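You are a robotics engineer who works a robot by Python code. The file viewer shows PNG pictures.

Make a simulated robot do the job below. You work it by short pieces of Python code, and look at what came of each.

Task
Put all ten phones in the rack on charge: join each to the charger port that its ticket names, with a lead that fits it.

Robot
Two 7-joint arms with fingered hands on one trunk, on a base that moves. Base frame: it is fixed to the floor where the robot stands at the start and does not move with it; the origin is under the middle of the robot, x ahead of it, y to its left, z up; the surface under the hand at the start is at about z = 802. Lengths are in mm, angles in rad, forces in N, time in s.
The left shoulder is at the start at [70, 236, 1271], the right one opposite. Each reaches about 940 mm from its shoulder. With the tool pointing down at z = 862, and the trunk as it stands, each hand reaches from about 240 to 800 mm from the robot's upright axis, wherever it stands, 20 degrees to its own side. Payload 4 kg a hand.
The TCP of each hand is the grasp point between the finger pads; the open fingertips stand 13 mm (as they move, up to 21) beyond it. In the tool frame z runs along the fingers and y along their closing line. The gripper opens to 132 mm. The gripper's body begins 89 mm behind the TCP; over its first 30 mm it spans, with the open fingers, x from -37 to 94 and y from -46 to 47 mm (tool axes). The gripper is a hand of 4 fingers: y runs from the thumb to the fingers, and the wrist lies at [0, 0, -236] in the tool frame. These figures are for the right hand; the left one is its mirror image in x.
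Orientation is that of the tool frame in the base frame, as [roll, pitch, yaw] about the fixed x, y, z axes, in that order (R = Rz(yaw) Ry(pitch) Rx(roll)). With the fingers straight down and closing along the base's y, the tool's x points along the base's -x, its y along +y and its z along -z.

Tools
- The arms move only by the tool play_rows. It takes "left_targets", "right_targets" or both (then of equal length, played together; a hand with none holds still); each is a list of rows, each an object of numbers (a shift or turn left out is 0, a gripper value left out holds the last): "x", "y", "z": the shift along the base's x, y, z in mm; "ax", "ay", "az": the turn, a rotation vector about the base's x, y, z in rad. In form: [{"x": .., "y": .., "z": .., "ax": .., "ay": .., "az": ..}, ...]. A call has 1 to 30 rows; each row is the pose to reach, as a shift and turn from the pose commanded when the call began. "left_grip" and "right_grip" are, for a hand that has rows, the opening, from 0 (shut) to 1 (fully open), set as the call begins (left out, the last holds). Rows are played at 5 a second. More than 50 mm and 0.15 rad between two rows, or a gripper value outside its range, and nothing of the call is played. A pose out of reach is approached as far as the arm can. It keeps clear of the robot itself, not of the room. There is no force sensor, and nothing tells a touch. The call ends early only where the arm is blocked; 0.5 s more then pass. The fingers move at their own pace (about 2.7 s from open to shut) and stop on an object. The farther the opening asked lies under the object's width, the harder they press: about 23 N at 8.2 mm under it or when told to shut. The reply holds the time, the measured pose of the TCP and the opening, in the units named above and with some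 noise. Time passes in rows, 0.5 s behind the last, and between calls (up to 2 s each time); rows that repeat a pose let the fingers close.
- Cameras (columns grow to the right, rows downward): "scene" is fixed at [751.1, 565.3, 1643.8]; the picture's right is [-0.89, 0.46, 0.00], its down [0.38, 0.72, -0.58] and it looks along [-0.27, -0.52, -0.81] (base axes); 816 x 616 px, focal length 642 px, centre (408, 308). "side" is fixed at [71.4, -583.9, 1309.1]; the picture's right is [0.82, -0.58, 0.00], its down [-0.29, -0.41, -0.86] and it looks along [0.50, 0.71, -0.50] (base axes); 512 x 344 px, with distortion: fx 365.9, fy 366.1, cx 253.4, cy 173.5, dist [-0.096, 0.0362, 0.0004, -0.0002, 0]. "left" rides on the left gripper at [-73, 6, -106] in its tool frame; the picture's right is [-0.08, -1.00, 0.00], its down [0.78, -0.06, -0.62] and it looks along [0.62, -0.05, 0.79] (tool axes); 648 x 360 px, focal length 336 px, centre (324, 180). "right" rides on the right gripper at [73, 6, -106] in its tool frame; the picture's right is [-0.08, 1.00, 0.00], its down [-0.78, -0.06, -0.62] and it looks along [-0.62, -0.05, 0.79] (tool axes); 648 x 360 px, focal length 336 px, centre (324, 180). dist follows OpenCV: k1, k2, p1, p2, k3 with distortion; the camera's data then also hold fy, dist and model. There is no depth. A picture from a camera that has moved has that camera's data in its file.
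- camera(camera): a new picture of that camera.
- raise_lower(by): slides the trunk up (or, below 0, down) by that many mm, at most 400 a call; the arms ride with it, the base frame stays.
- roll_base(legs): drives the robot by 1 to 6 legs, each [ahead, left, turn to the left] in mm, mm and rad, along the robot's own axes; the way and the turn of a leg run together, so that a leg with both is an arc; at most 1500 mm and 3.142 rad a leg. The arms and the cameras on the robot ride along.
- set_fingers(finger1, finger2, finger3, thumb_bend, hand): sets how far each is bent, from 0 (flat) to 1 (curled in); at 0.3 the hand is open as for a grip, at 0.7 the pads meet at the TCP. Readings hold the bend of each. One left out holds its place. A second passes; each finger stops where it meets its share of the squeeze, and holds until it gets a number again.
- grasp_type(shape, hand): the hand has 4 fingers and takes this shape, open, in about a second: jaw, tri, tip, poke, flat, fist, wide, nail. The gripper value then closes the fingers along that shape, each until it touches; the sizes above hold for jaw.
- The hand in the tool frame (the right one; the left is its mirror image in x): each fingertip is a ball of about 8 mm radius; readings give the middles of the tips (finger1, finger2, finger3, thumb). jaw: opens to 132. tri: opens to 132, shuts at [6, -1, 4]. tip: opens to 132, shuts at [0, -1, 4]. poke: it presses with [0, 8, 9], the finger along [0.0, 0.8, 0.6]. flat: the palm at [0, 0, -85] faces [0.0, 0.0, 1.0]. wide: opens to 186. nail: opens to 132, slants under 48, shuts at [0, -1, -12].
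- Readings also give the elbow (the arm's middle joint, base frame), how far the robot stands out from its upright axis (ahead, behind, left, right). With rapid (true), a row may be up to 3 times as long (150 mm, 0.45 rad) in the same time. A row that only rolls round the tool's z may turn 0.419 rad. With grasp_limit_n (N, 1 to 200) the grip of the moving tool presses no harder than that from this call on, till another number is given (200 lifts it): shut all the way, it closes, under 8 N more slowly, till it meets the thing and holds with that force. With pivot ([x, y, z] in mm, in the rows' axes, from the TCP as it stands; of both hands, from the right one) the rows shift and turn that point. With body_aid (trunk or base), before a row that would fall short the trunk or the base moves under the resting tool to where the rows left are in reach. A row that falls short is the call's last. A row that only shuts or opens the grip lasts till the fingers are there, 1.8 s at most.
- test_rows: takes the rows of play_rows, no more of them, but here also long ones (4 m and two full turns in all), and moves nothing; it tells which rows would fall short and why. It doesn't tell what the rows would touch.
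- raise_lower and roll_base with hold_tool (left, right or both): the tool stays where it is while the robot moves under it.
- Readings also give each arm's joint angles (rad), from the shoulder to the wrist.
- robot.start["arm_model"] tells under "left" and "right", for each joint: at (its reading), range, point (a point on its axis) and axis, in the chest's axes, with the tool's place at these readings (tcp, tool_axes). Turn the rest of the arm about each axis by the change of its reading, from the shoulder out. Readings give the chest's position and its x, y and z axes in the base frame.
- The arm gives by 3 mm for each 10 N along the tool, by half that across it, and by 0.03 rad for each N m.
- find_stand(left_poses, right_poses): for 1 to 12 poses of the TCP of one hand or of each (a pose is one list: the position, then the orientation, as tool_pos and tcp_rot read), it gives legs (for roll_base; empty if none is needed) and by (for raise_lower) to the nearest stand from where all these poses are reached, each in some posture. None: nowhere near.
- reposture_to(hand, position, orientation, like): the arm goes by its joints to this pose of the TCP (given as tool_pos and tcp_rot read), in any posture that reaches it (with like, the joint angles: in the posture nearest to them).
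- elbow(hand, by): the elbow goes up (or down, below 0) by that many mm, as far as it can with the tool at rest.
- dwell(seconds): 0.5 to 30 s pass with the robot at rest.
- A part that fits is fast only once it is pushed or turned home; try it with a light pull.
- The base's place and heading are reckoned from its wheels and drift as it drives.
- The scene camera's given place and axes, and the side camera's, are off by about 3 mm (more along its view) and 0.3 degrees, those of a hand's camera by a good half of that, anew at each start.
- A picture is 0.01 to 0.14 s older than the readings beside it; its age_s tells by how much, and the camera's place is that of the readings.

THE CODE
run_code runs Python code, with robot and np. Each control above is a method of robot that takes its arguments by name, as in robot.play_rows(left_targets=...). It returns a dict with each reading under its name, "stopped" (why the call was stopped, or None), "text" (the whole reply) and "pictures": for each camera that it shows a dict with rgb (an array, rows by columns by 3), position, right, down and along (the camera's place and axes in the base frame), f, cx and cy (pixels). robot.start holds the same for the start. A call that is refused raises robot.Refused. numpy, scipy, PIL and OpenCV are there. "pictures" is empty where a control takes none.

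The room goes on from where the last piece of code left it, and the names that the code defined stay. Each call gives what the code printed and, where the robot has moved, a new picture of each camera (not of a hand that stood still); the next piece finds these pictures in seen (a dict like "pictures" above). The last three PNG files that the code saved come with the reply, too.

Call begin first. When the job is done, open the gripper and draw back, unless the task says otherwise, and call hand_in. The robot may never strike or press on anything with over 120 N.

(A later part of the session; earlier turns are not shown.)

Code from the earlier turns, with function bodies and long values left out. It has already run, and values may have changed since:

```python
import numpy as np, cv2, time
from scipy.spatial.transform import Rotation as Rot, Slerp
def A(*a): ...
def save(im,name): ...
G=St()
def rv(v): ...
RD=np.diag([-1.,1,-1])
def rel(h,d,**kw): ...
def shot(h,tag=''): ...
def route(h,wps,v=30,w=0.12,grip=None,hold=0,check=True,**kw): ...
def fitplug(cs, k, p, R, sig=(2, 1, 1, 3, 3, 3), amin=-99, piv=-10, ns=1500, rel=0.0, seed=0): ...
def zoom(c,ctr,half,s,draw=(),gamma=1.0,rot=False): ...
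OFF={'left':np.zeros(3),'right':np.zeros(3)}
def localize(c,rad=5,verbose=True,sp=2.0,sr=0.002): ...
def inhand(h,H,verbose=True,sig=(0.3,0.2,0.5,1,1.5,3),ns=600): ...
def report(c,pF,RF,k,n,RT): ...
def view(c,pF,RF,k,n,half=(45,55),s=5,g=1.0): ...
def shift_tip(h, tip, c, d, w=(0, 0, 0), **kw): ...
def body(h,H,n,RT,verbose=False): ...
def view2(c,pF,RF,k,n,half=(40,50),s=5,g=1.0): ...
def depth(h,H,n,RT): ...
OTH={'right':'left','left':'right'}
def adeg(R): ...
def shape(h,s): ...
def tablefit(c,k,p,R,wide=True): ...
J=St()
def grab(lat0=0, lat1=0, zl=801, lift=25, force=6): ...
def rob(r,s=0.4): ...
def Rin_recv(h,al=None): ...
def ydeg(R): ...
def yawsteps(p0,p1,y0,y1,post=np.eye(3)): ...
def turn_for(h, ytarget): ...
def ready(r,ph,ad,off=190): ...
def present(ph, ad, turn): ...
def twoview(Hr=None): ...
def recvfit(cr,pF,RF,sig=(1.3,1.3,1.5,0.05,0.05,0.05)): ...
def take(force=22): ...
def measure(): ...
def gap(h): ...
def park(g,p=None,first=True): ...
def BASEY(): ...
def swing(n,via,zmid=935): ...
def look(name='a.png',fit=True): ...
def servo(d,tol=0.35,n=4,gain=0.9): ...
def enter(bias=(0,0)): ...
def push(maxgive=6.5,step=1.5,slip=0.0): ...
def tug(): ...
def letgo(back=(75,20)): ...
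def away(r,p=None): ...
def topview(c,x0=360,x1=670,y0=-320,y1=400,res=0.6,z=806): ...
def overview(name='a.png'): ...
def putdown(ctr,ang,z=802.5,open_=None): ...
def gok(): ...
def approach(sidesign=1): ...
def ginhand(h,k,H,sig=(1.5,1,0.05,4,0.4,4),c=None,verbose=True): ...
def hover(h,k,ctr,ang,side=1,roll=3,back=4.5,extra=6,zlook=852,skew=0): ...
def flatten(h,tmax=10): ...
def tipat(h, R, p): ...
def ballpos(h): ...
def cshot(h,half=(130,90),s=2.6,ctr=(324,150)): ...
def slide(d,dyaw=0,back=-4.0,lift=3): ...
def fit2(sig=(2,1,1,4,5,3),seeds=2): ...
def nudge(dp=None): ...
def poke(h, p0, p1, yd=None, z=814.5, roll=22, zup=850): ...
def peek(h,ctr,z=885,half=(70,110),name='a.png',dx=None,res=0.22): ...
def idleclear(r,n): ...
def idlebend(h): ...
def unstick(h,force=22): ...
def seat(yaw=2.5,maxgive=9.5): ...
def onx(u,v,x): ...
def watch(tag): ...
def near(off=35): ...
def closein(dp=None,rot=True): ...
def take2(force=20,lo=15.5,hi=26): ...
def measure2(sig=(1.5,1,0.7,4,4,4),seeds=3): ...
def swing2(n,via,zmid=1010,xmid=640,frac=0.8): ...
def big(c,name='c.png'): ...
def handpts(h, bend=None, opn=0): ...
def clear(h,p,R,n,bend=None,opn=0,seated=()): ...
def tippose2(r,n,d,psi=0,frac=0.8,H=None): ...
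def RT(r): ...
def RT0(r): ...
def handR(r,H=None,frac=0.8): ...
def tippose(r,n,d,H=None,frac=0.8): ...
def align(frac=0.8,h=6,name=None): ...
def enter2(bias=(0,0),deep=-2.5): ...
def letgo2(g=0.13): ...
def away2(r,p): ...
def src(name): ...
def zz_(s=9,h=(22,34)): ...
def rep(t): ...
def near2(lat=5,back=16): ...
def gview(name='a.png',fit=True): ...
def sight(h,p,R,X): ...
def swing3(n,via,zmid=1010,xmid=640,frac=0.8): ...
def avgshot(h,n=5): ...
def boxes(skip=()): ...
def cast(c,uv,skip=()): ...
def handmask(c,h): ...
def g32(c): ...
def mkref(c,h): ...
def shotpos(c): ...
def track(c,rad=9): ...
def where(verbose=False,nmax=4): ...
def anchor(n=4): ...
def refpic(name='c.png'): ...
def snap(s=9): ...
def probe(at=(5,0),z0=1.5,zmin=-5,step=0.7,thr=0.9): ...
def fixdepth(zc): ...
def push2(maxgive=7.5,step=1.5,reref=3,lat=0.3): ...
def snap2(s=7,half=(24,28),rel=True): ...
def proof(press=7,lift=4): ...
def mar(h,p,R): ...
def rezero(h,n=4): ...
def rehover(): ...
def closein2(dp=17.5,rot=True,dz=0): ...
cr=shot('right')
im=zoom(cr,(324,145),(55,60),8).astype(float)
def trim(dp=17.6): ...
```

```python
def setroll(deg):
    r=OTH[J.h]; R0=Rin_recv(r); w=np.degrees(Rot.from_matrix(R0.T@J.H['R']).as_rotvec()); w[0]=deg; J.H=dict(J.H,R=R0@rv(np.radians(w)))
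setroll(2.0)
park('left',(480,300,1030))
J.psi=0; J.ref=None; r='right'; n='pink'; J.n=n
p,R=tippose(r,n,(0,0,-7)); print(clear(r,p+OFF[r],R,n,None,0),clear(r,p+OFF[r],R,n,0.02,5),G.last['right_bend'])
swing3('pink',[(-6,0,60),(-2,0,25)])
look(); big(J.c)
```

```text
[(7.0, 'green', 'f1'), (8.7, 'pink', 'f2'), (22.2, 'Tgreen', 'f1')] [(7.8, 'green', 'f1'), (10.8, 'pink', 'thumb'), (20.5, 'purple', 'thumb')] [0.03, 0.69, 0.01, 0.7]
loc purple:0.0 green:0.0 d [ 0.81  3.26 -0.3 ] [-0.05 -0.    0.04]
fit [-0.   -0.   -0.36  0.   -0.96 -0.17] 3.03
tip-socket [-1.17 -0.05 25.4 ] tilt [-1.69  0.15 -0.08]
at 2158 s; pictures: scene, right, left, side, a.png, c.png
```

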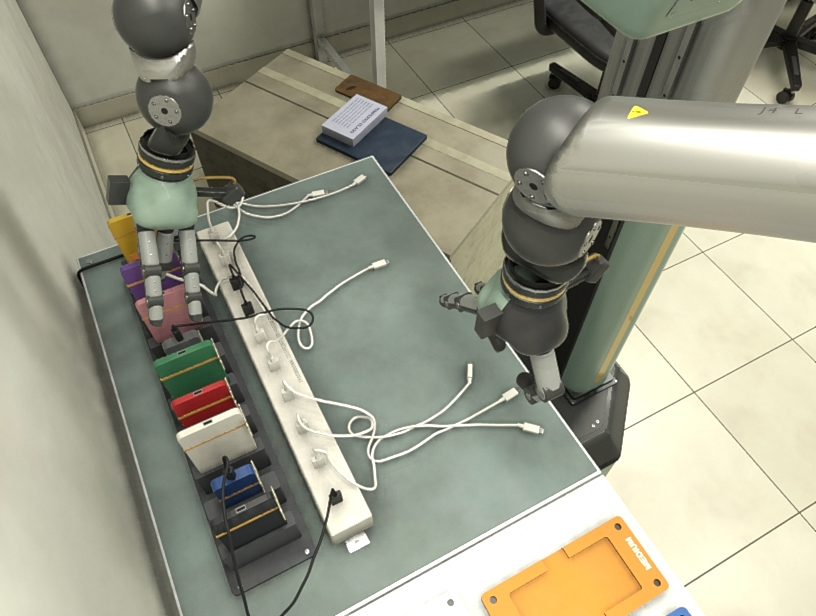

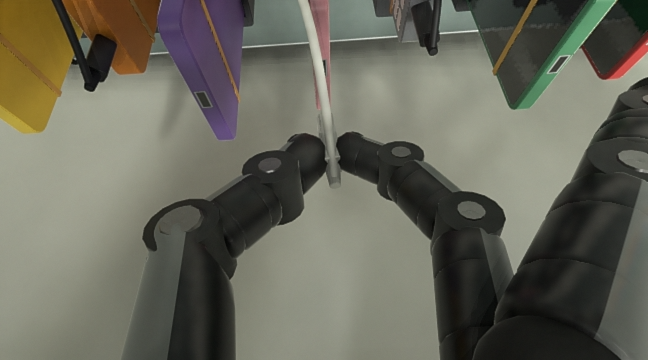

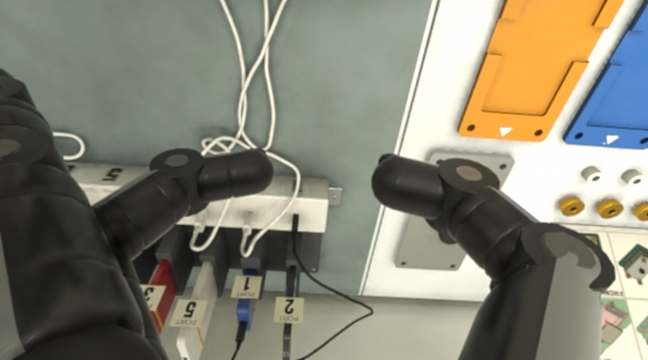

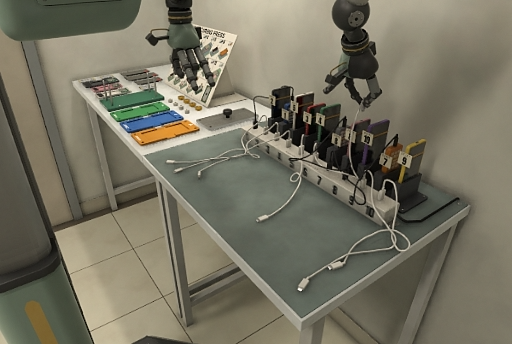

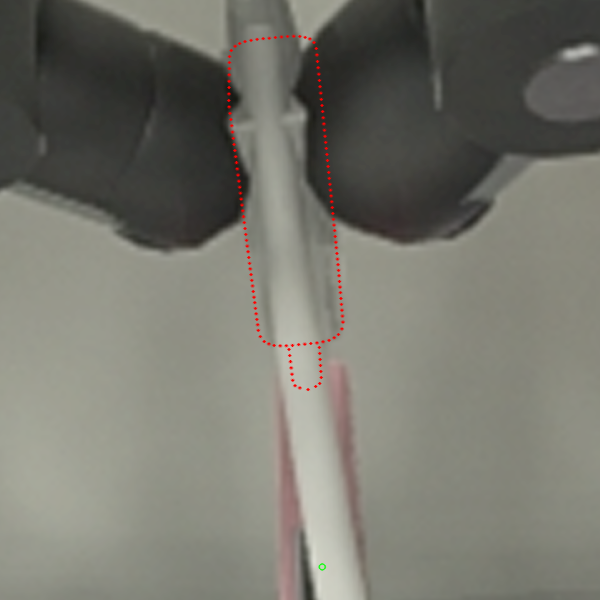

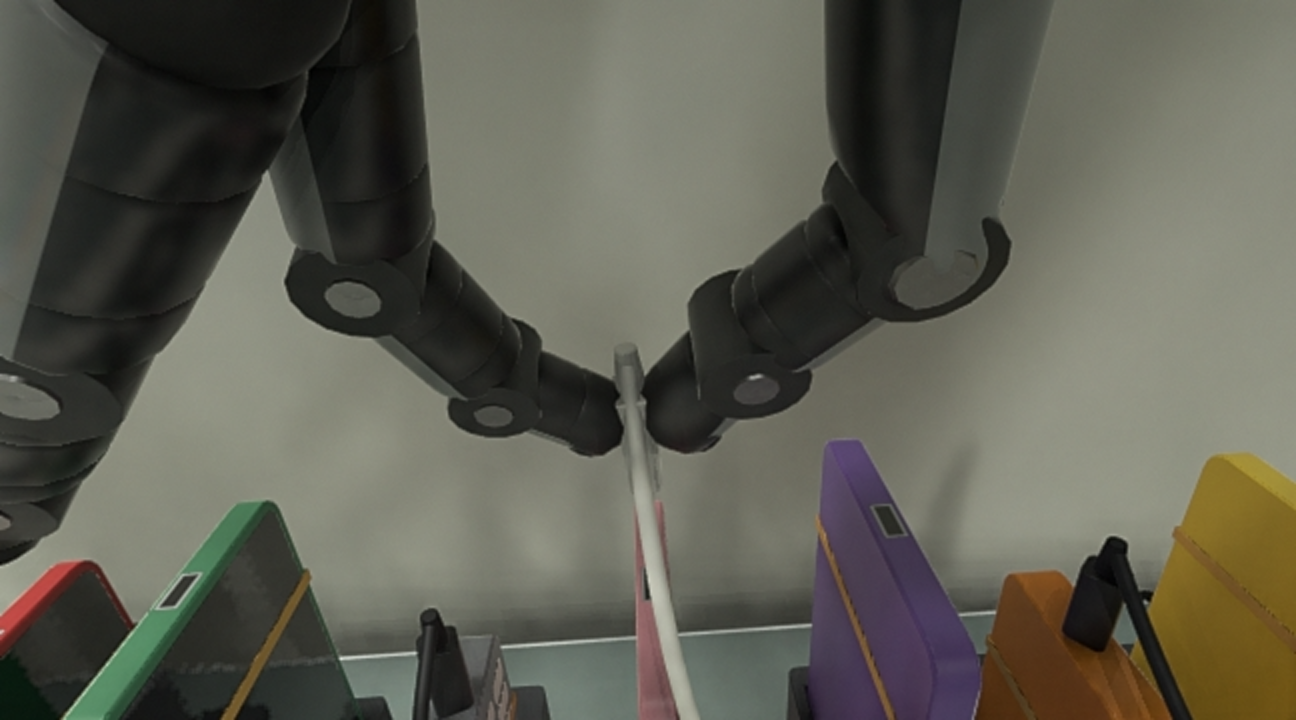

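```python
where(); print(J.e,J.rr); servo(A(0,0,10),n=2,tol=0.6); look(); big(J.c)
```

```text
[-1.1  -0.01 25.4 ] [-0.72 -0.02 -0.08]
at [-0.3  -0.56 10.29] lag [ 0.27  3.21 -0.71] n 2
loc purple:0.0 green:0.0 d [-0.45  2.47 -0.21] [-0.02  0.    0.01]
fit [ 0.   -0.   -0.39 -0.66 -1.57 -1.41] 3.1
tip-socket [-0.88 -0.82 10.31] tilt [-2.21  1.28  0.67]
at 2161 s; pictures: scene, right, side, a.png, c.png
```

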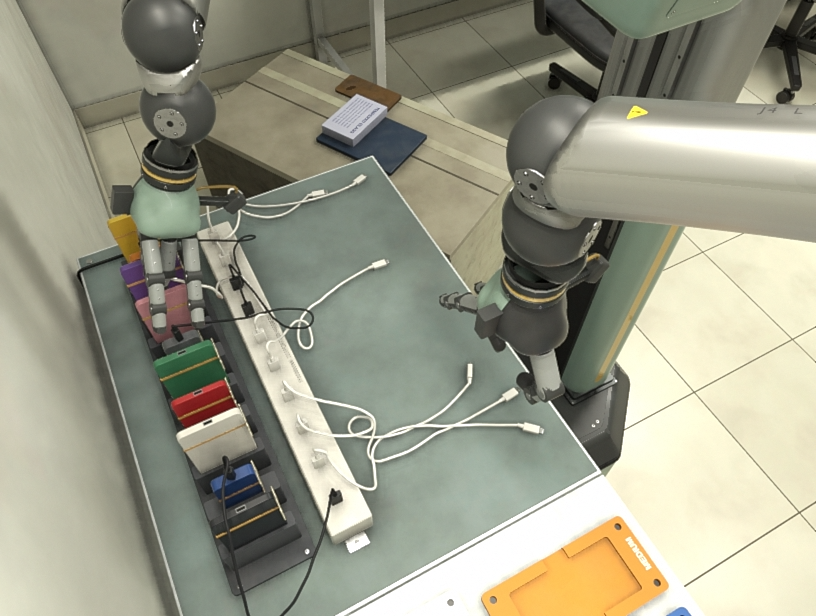

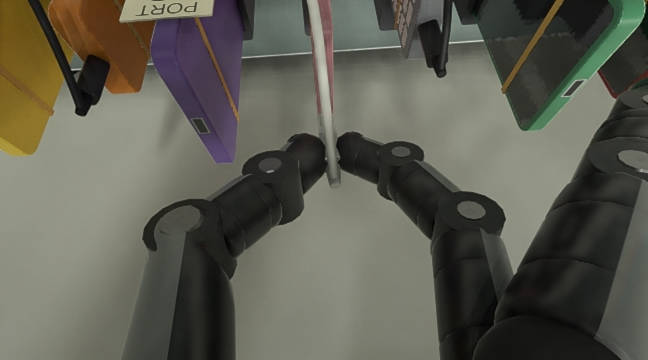

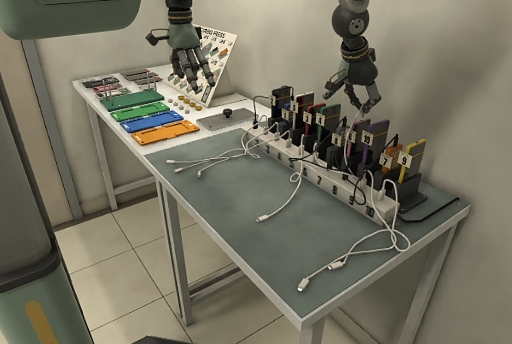

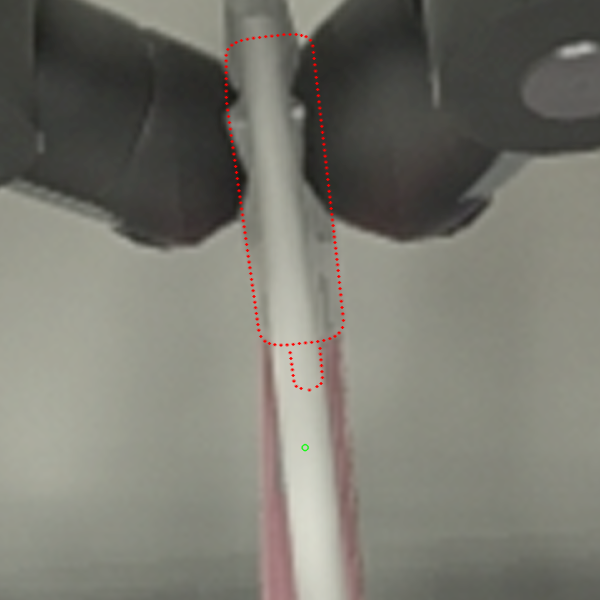

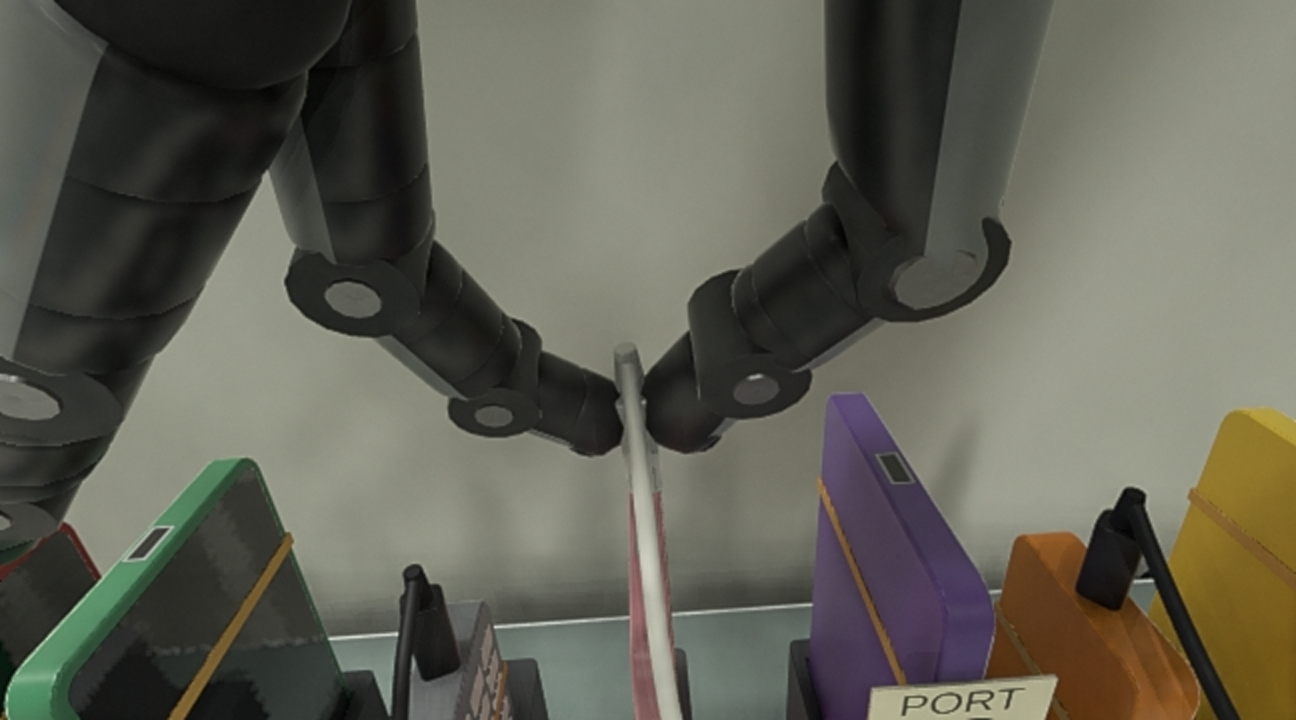

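```python
rel(r,A(0,-13,0),v=4,hold=1); rel(r,A(0,0,-7),v=3,hold=2); c1=shot(r)
rel(r,A(0,0,3),v=3); rel(r,A(0,13,0),v=3,hold=2); look(); 
save(np.hstack([zoom(c,(324,100),(70,95),3.5,rot=True) for c in (c1,J.c)]),'c.png')
```

```text
loc purple:0.0 green:0.0 d [-0.66  3.96  0.83] [-0.03 -0.    0.04]
fit [ 0.   -0.   -0.24  0.05 -2.63 -1.01] 3.34
tip-socket [-0.63 -0.72  7.77] tilt [-3.29  0.88 -0.06]
at 2165 s; pictures: scene, side, a.png, c.png
```

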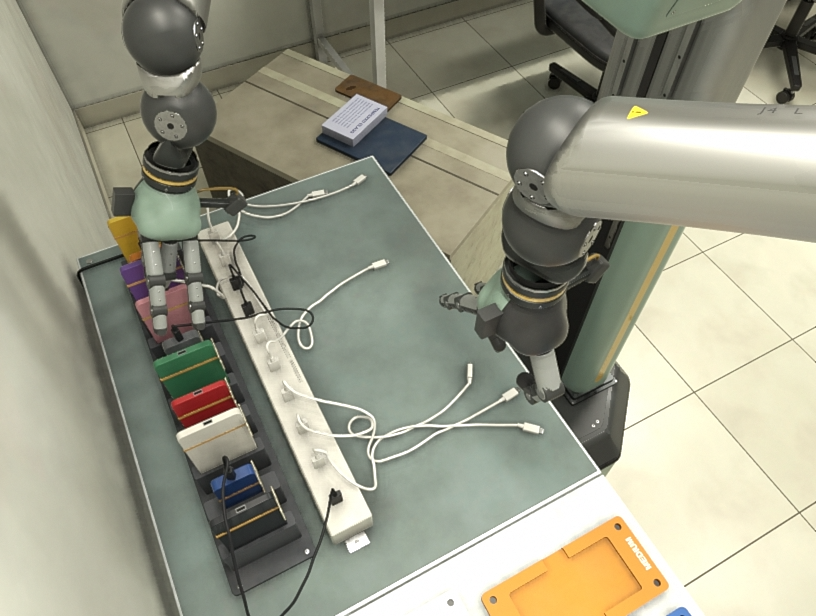

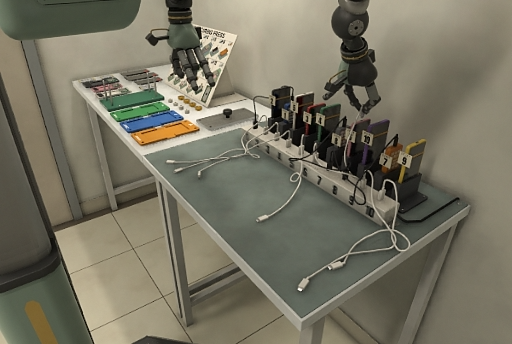

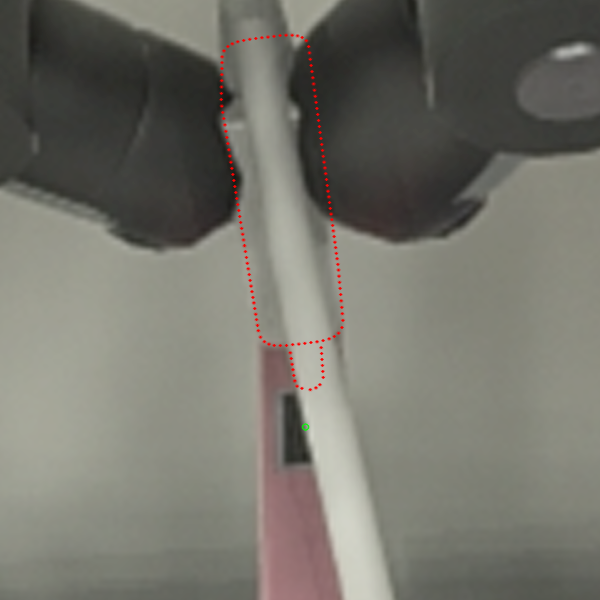

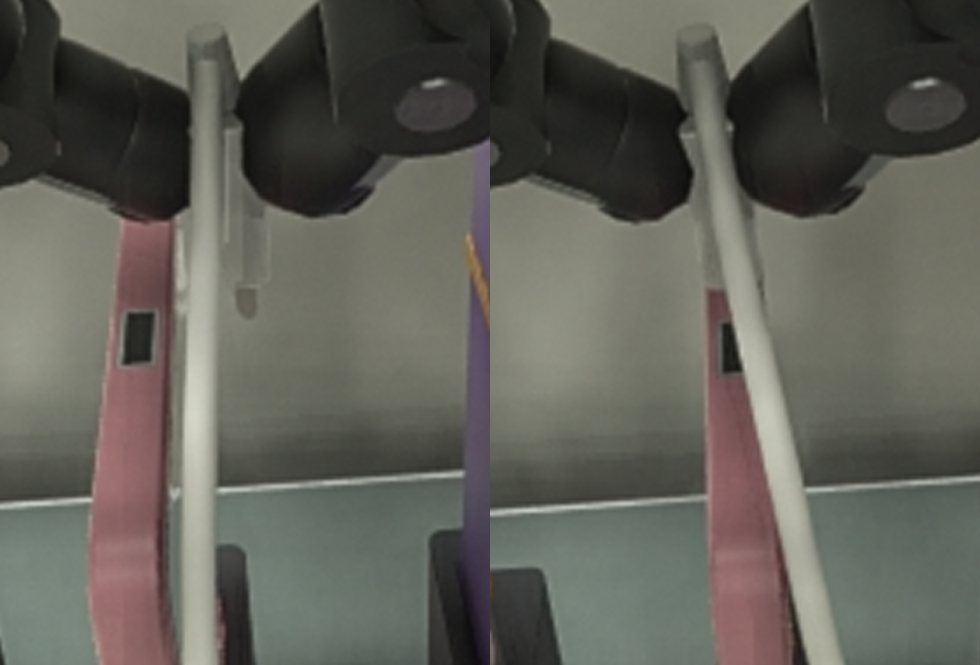

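```python
def refit(c,H,sig=(0.3,0.03,0.6,0.3,2,1.5),ns=1200,name='c.png'):
    p,R=c['tool']; k=H['k']; piv=-float(H['R'][:,0]@(H['p']-A(0,-1,4.5)))
    pF,RF,x,s=fitplug([c],k,p+R@H['p'],R@H['R'],sig=sig,amin=-9,piv=piv,ns=ns); print('refit',x[:6],round(s,2))
    save(np.hstack([zoom(c,pF,(35,50),7,[('plug',k,p+R@H['p'],R@H['R'])],rot=True,gamma=0.8),zoom(c,pF,(35,50),7,[('plug',k,pF,RF)],rot=True,gamma=0.8)]),name)
    return dict(H,p=R.T@(pF-p),R=R.T@RF)
H1=refit(c1,J.H)
```

```text
refit [ 0.11 -0.    0.17  0.01 -0.72  0.31] 2.9
at 2165 s; pictures: c.png
```

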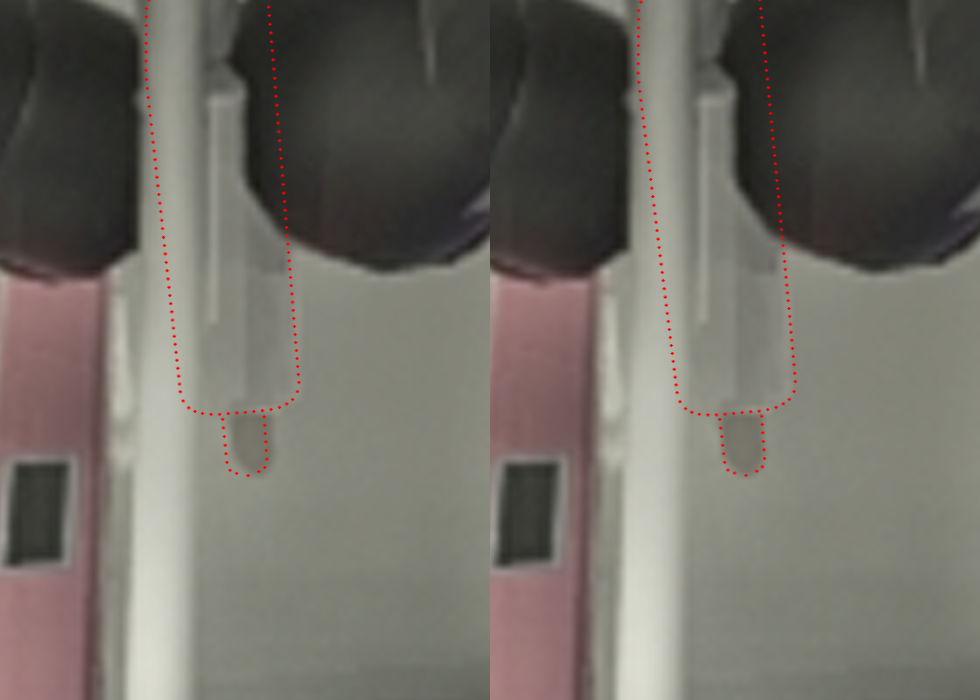

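```python
open('lib20.py','a').write('''
def align2(frac=0.85,h=5):
    r=J.r; where(); Rw=handR(r,frac=frac); rot=np.degrees(Rot.from_matrix(Rw@J.c['loc'][1].T).as_rotvec())
    shift_tip(r,J.tip,J.c,A(0,0,h)-J.e,rot,v=4,w=0.03,hold=2); where(); print('aligned',J.e,J.rr,J.c['n']); J.ims=[snap()]
''')
exec(open('lib20.py').read()[open('lib20.py').read().index('def align2'):])
J.H=H1; align2(); anchor(1); refpic('a.png')
zc=probe(at=(12,0),z0=2); print(zc)
```

```text
aligned [ 0.16 -0.1   4.27] [-0.4   0.03  0.03] 2
loc purple:0.0 green:0.0 d [-0.79  2.33  0.79] [-0.09  0.    0.06]
anchor sd [0. 0. 0.] features 51
[ 0.15 -0.1   4.27] 39
at [12.56  0.15  4.34] lag [0.86 3.82 0.06] n 8
at [11.43 -0.22  2.2 ] lag [-0.34  3.4   0.16] n 7
[12.13  0.09  1.18] give [ 0.52  0.07 -0.37] 6
[12.24 -0.05  1.19] give [ 0.66 -0.06  0.34] 7
[11.75 -0.27  0.24] give [ 0.25 -0.28  0.1 ] 8
[11.62  0.5   0.01] give [0.09 0.5  0.56] 9
[11.88  0.1  -0.2 ] give [0.3  0.1  1.05] 8
-0.19950661140262582
at 2176 s; pictures: scene, right, side, a.png, b.png
```

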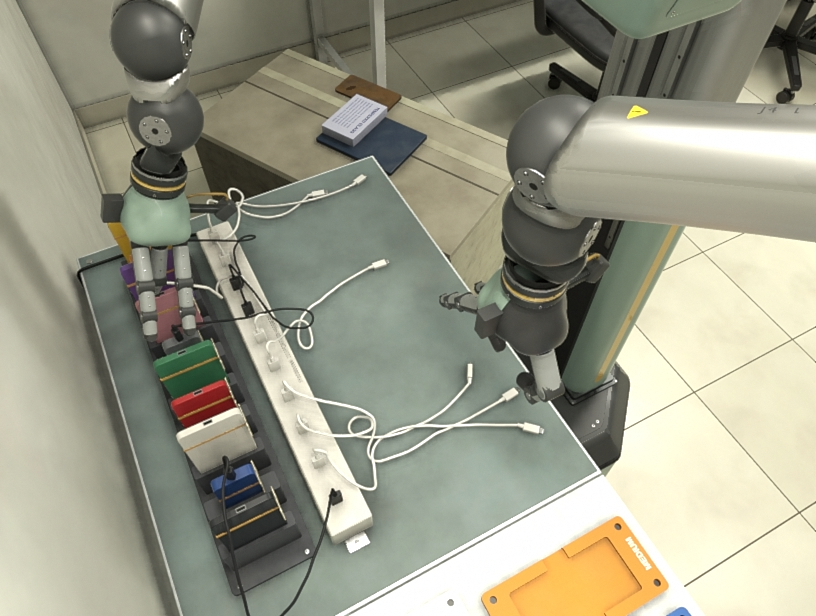

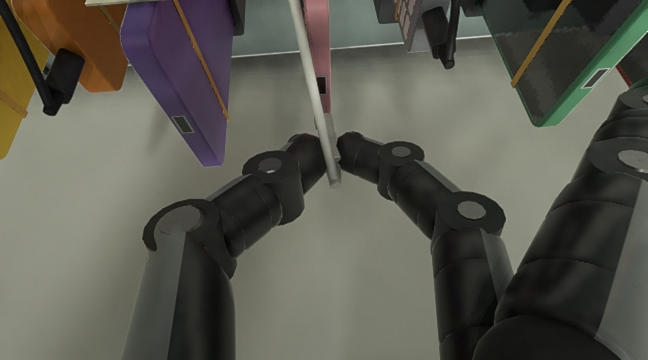

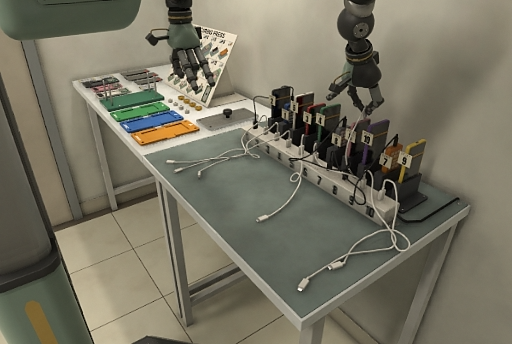

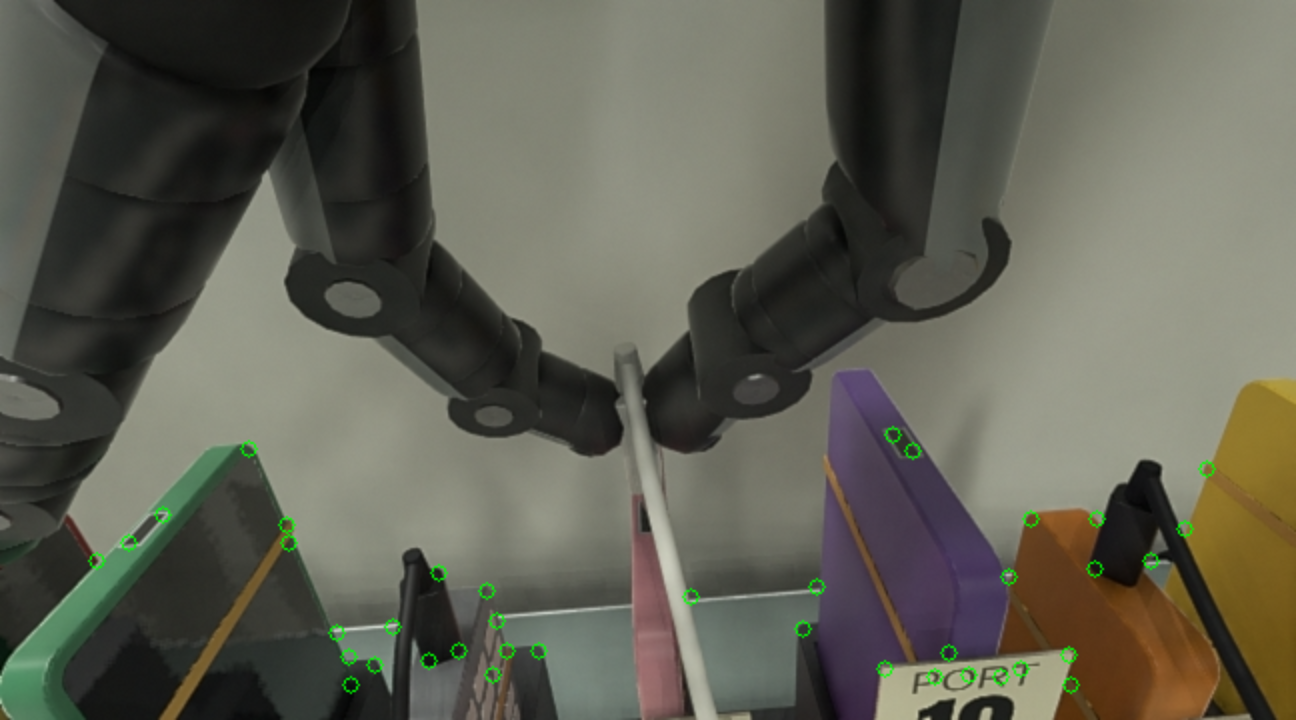

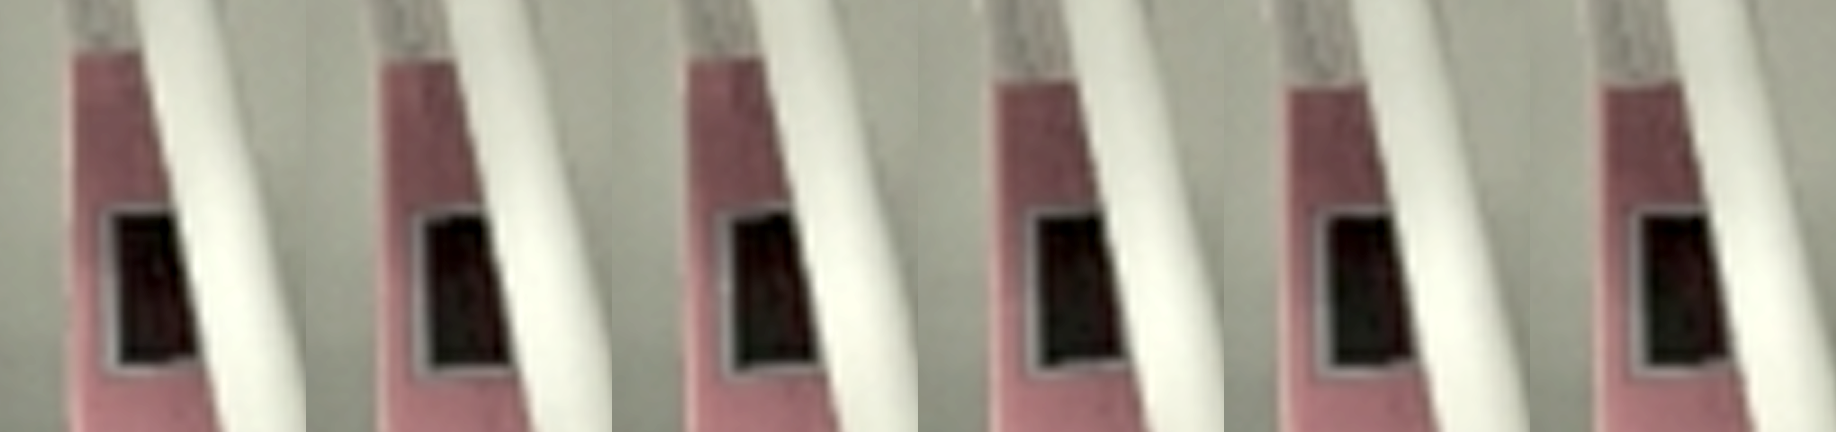

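```python
fixdepth(0.0); servo(A(J.e[0],J.e[1],2.5),n=1); J.ims=[]; enter2()
```

```text
shifted [ 0.  0. -0.] now [11.96  0.54  2.48]
at [11.96  0.54  2.48] lag [0.18 4.25 0.39] n 8
at [-0.11 -0.39  2.99] lag [0.41 2.97 0.37] n 34
at [0.06 0.02 0.29] lag [0.98 3.25 0.56] n 24
in  [-0.16  0.33 -0.48] give [0.39 0.6  0.83] n 24
in  [ 0.02 -0.05 -1.03] give [0.46 0.41 1.67] n 23
at 2184 s; pictures: scene, right, side, a.png
```

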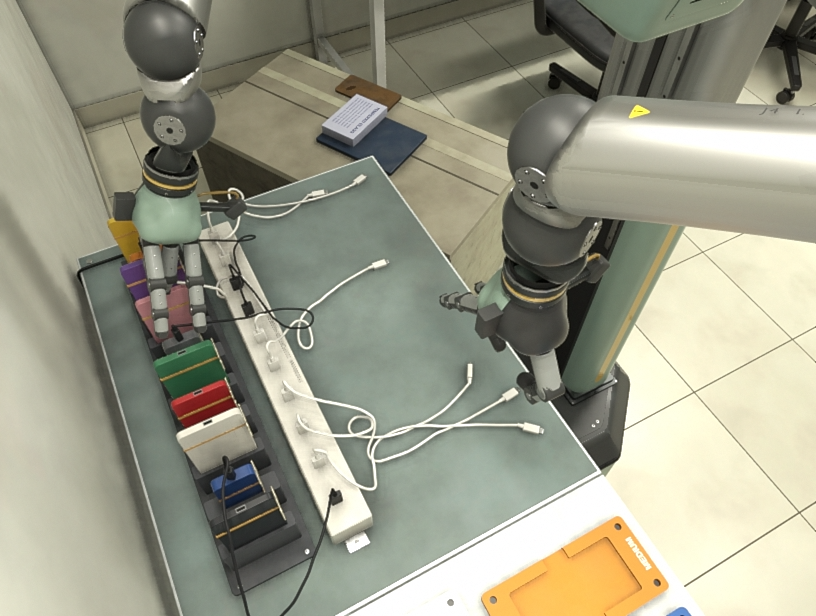

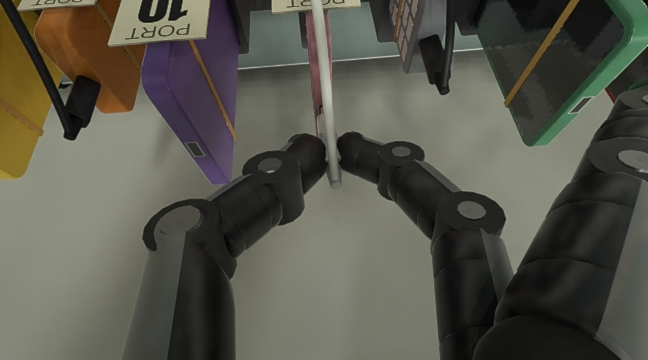

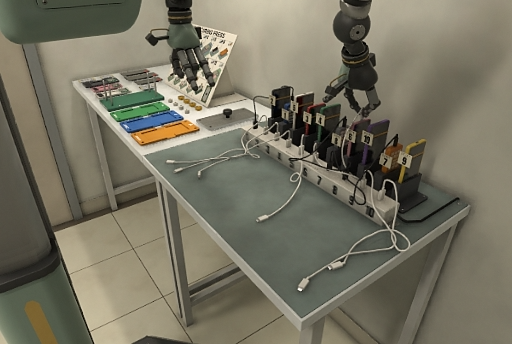

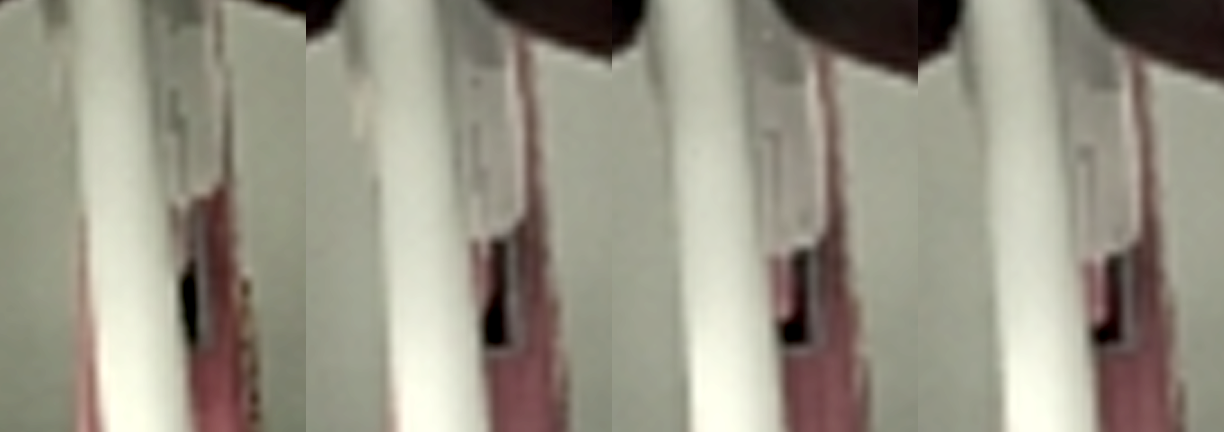

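```python
def step(d,t=''):
    rel(J.r,A(d),v=1,hold=2); where(); print(t,J.e,'give',J.lag-J.b0,J.c['n']); J.ims.append(snap())
J.ims=[snap()]
step((0,0,1.6),'ease'); step((-1.1,0,0),'shift'); step((0,0,-1.3)); step((0,0,-1.3)); save(np.hstack(J.ims),'a.png')
```

```text
ease [-0.22  0.64 -0.81] give [0.22 1.14 0.3 ] 22
shift [-1.32  0.47 -0.67] give [0.19 0.97 0.44] 24
 [-0.68  0.12 -1.06] give [0.82 0.56 1.34] 22
 [-0.89  0.32 -1.59] give [0.56 0.77 2.11] 22
at 2187 s; pictures: scene, side, a.png
```

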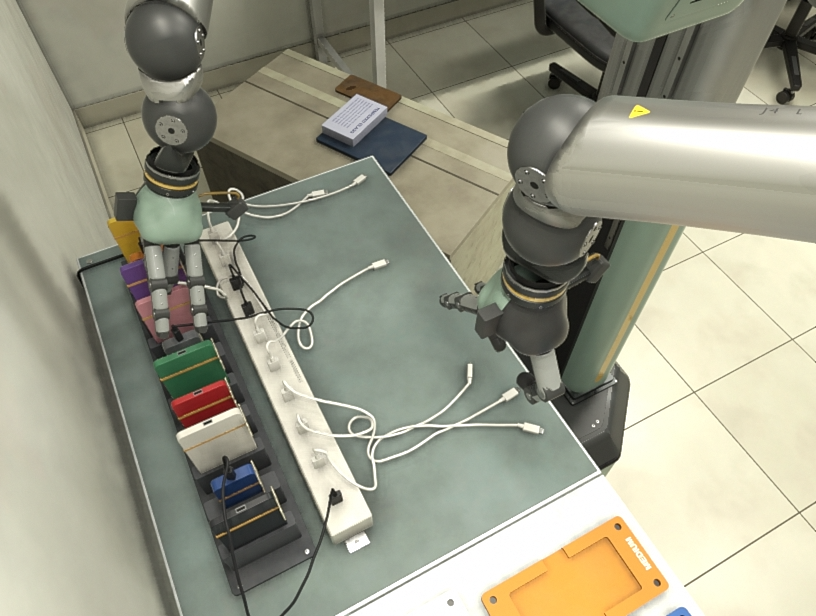

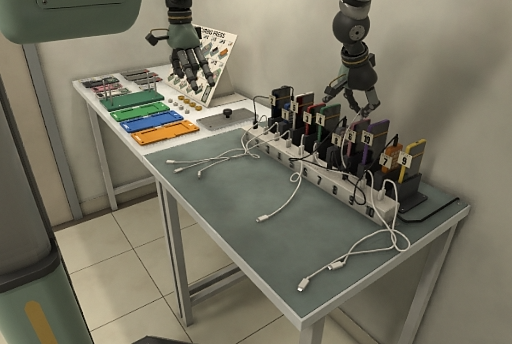

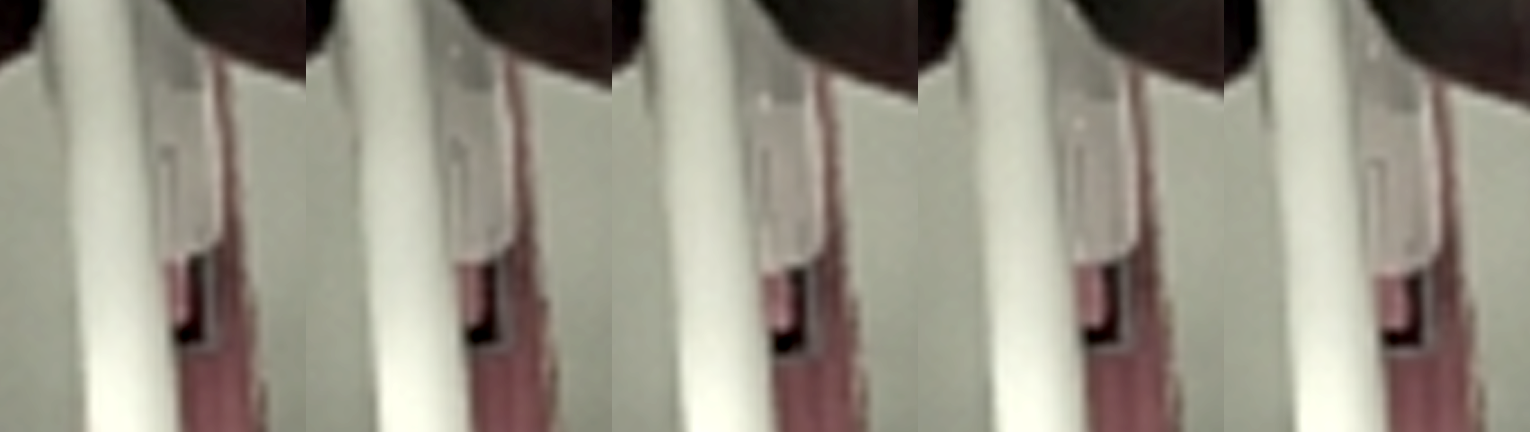

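```python
mkref(J.c,'right'); ok=push2(lat=0.1,step=1.3,maxgive=7); print(ok)
```

```text
push [-1.1   0.51 -2.47] give 2.5 32
push [-0.49  0.41 -2.69] give 3.6 27
push [-0.74  0.61 -2.84] give 4.8 28
push [-0.09  0.56 -3.57] give 5.3 28
push [-0.15  0.9  -4.35] give 5.8 27
push [-0.09  0.47 -7.23] give 4.3 23
push [-0.17  0.56 -7.35] give 5.4 24
relaxed [-0.43 -0.35 -6.83] give [0.71 0.49 0.54]
True
at 2195 s; pictures: scene, right, side, b.png
```

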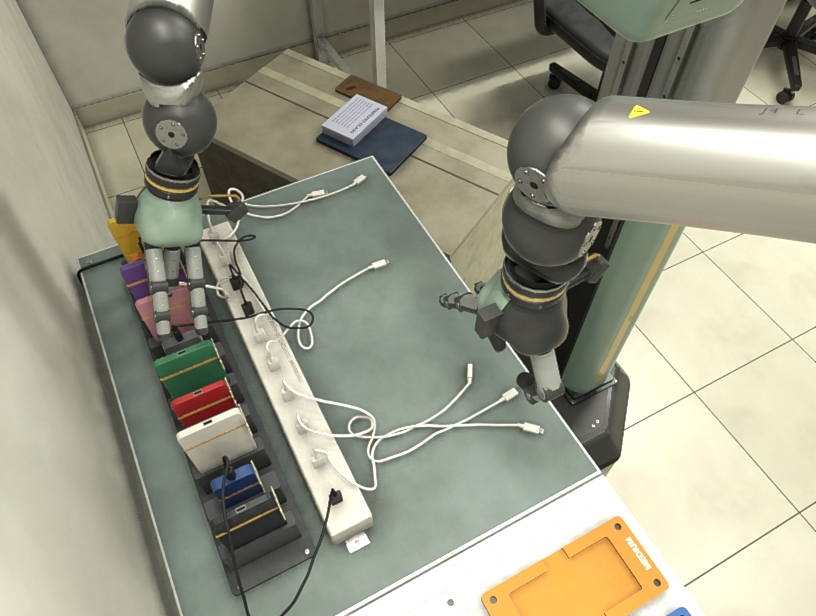

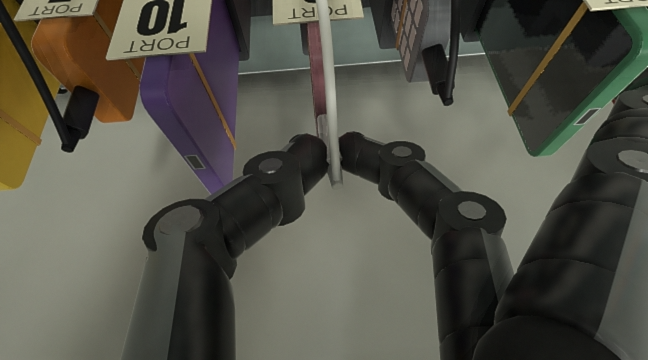

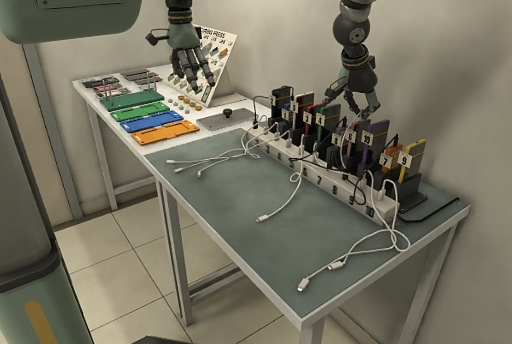

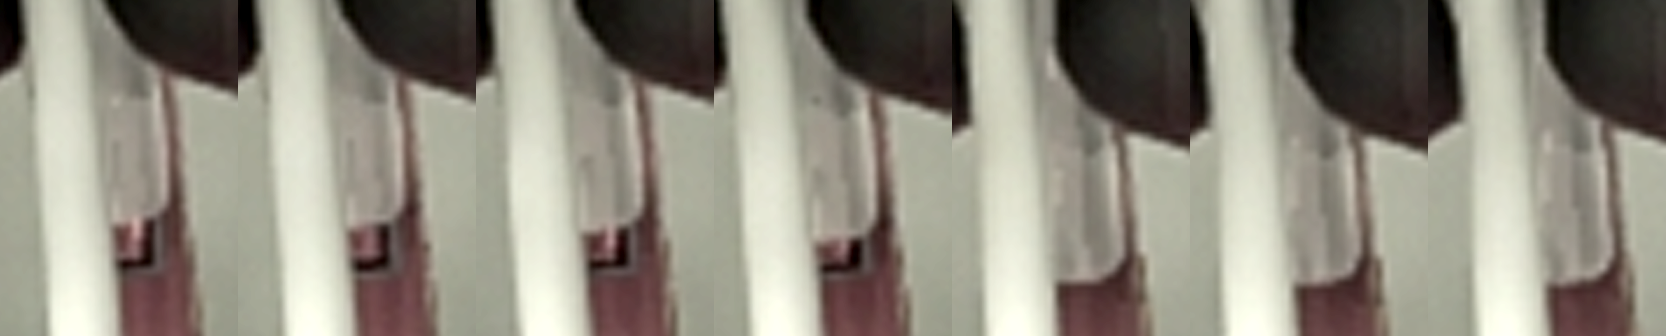

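```python
proof(6,3.5)
```

```text
now [-0.43 -0.36 -6.83] give [0.71 0.48 0.54] 23
press [-0.21  0.28 -7.56] give [0.79 1.06 5.79] 23
back [-0.66 -0.24 -6.93] give [0.47 0.57 0.43] 22
up [-0.57 -0.82 -4.65] give [ 0.65  0.03 -0.78] 25
rest [-0.25 -0.2  -6.7 ] give [0.88 0.66 0.67] 24
at 2201 s; pictures: scene, side, a.png
```

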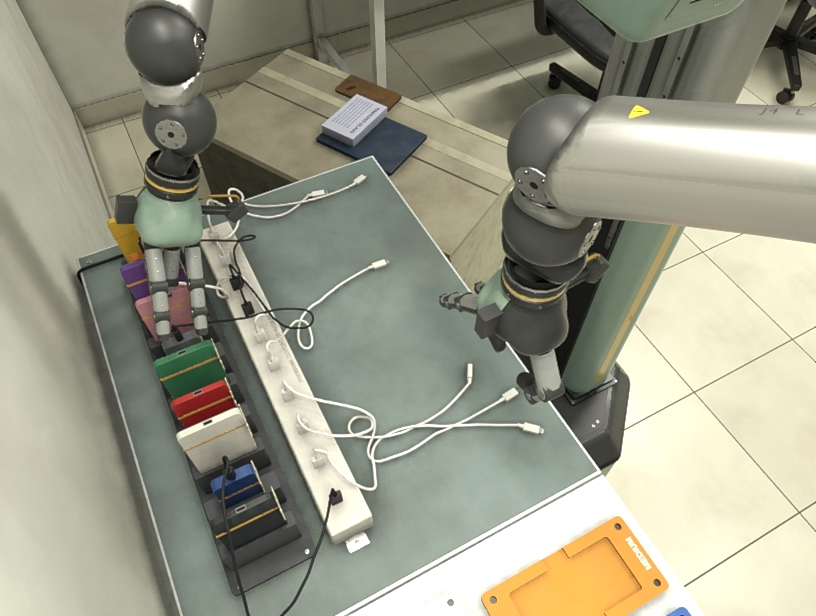

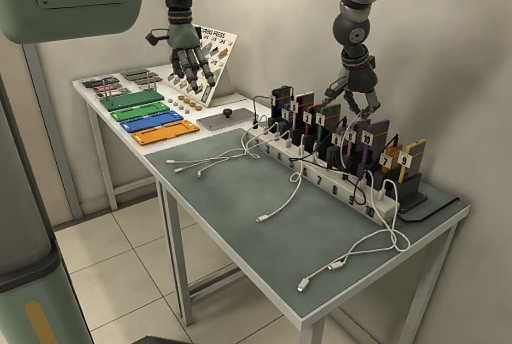

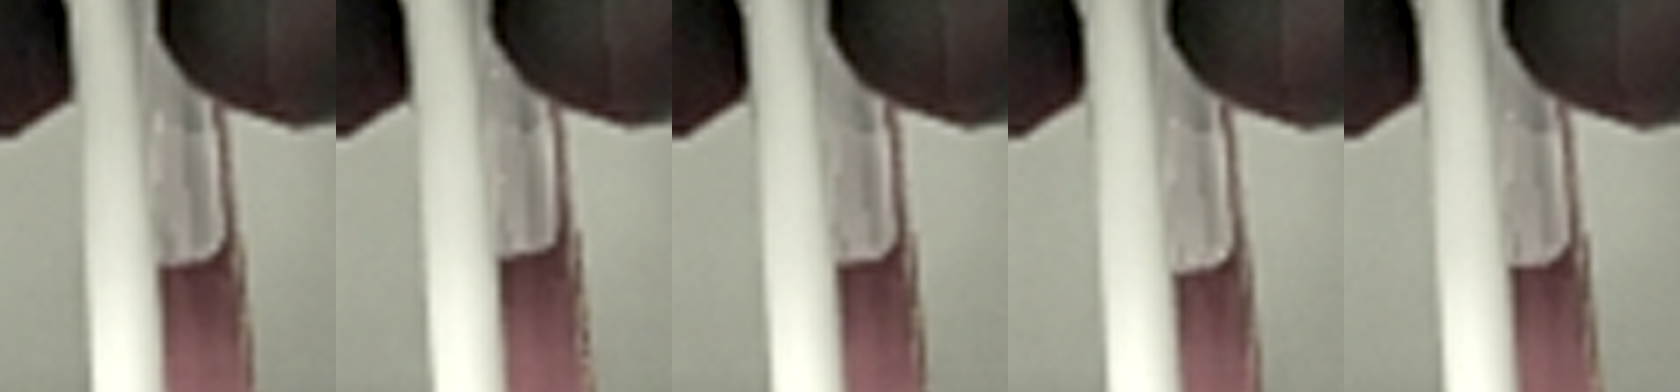

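```python
J.ref=None
letgo2(); 
p0,R0=G.cmd['right']
route('right',[(p0+A(-40,0,15),R0),(A(600,-150,1050),RD)],v=25,hold=1); shape('right','nail')
c=peek('right',(490,-250),z=905,half=(110,110),name='a.png',res=0.25)
```

```text
at 2214 s; pictures: scene, right, side, c.png, a.png
```

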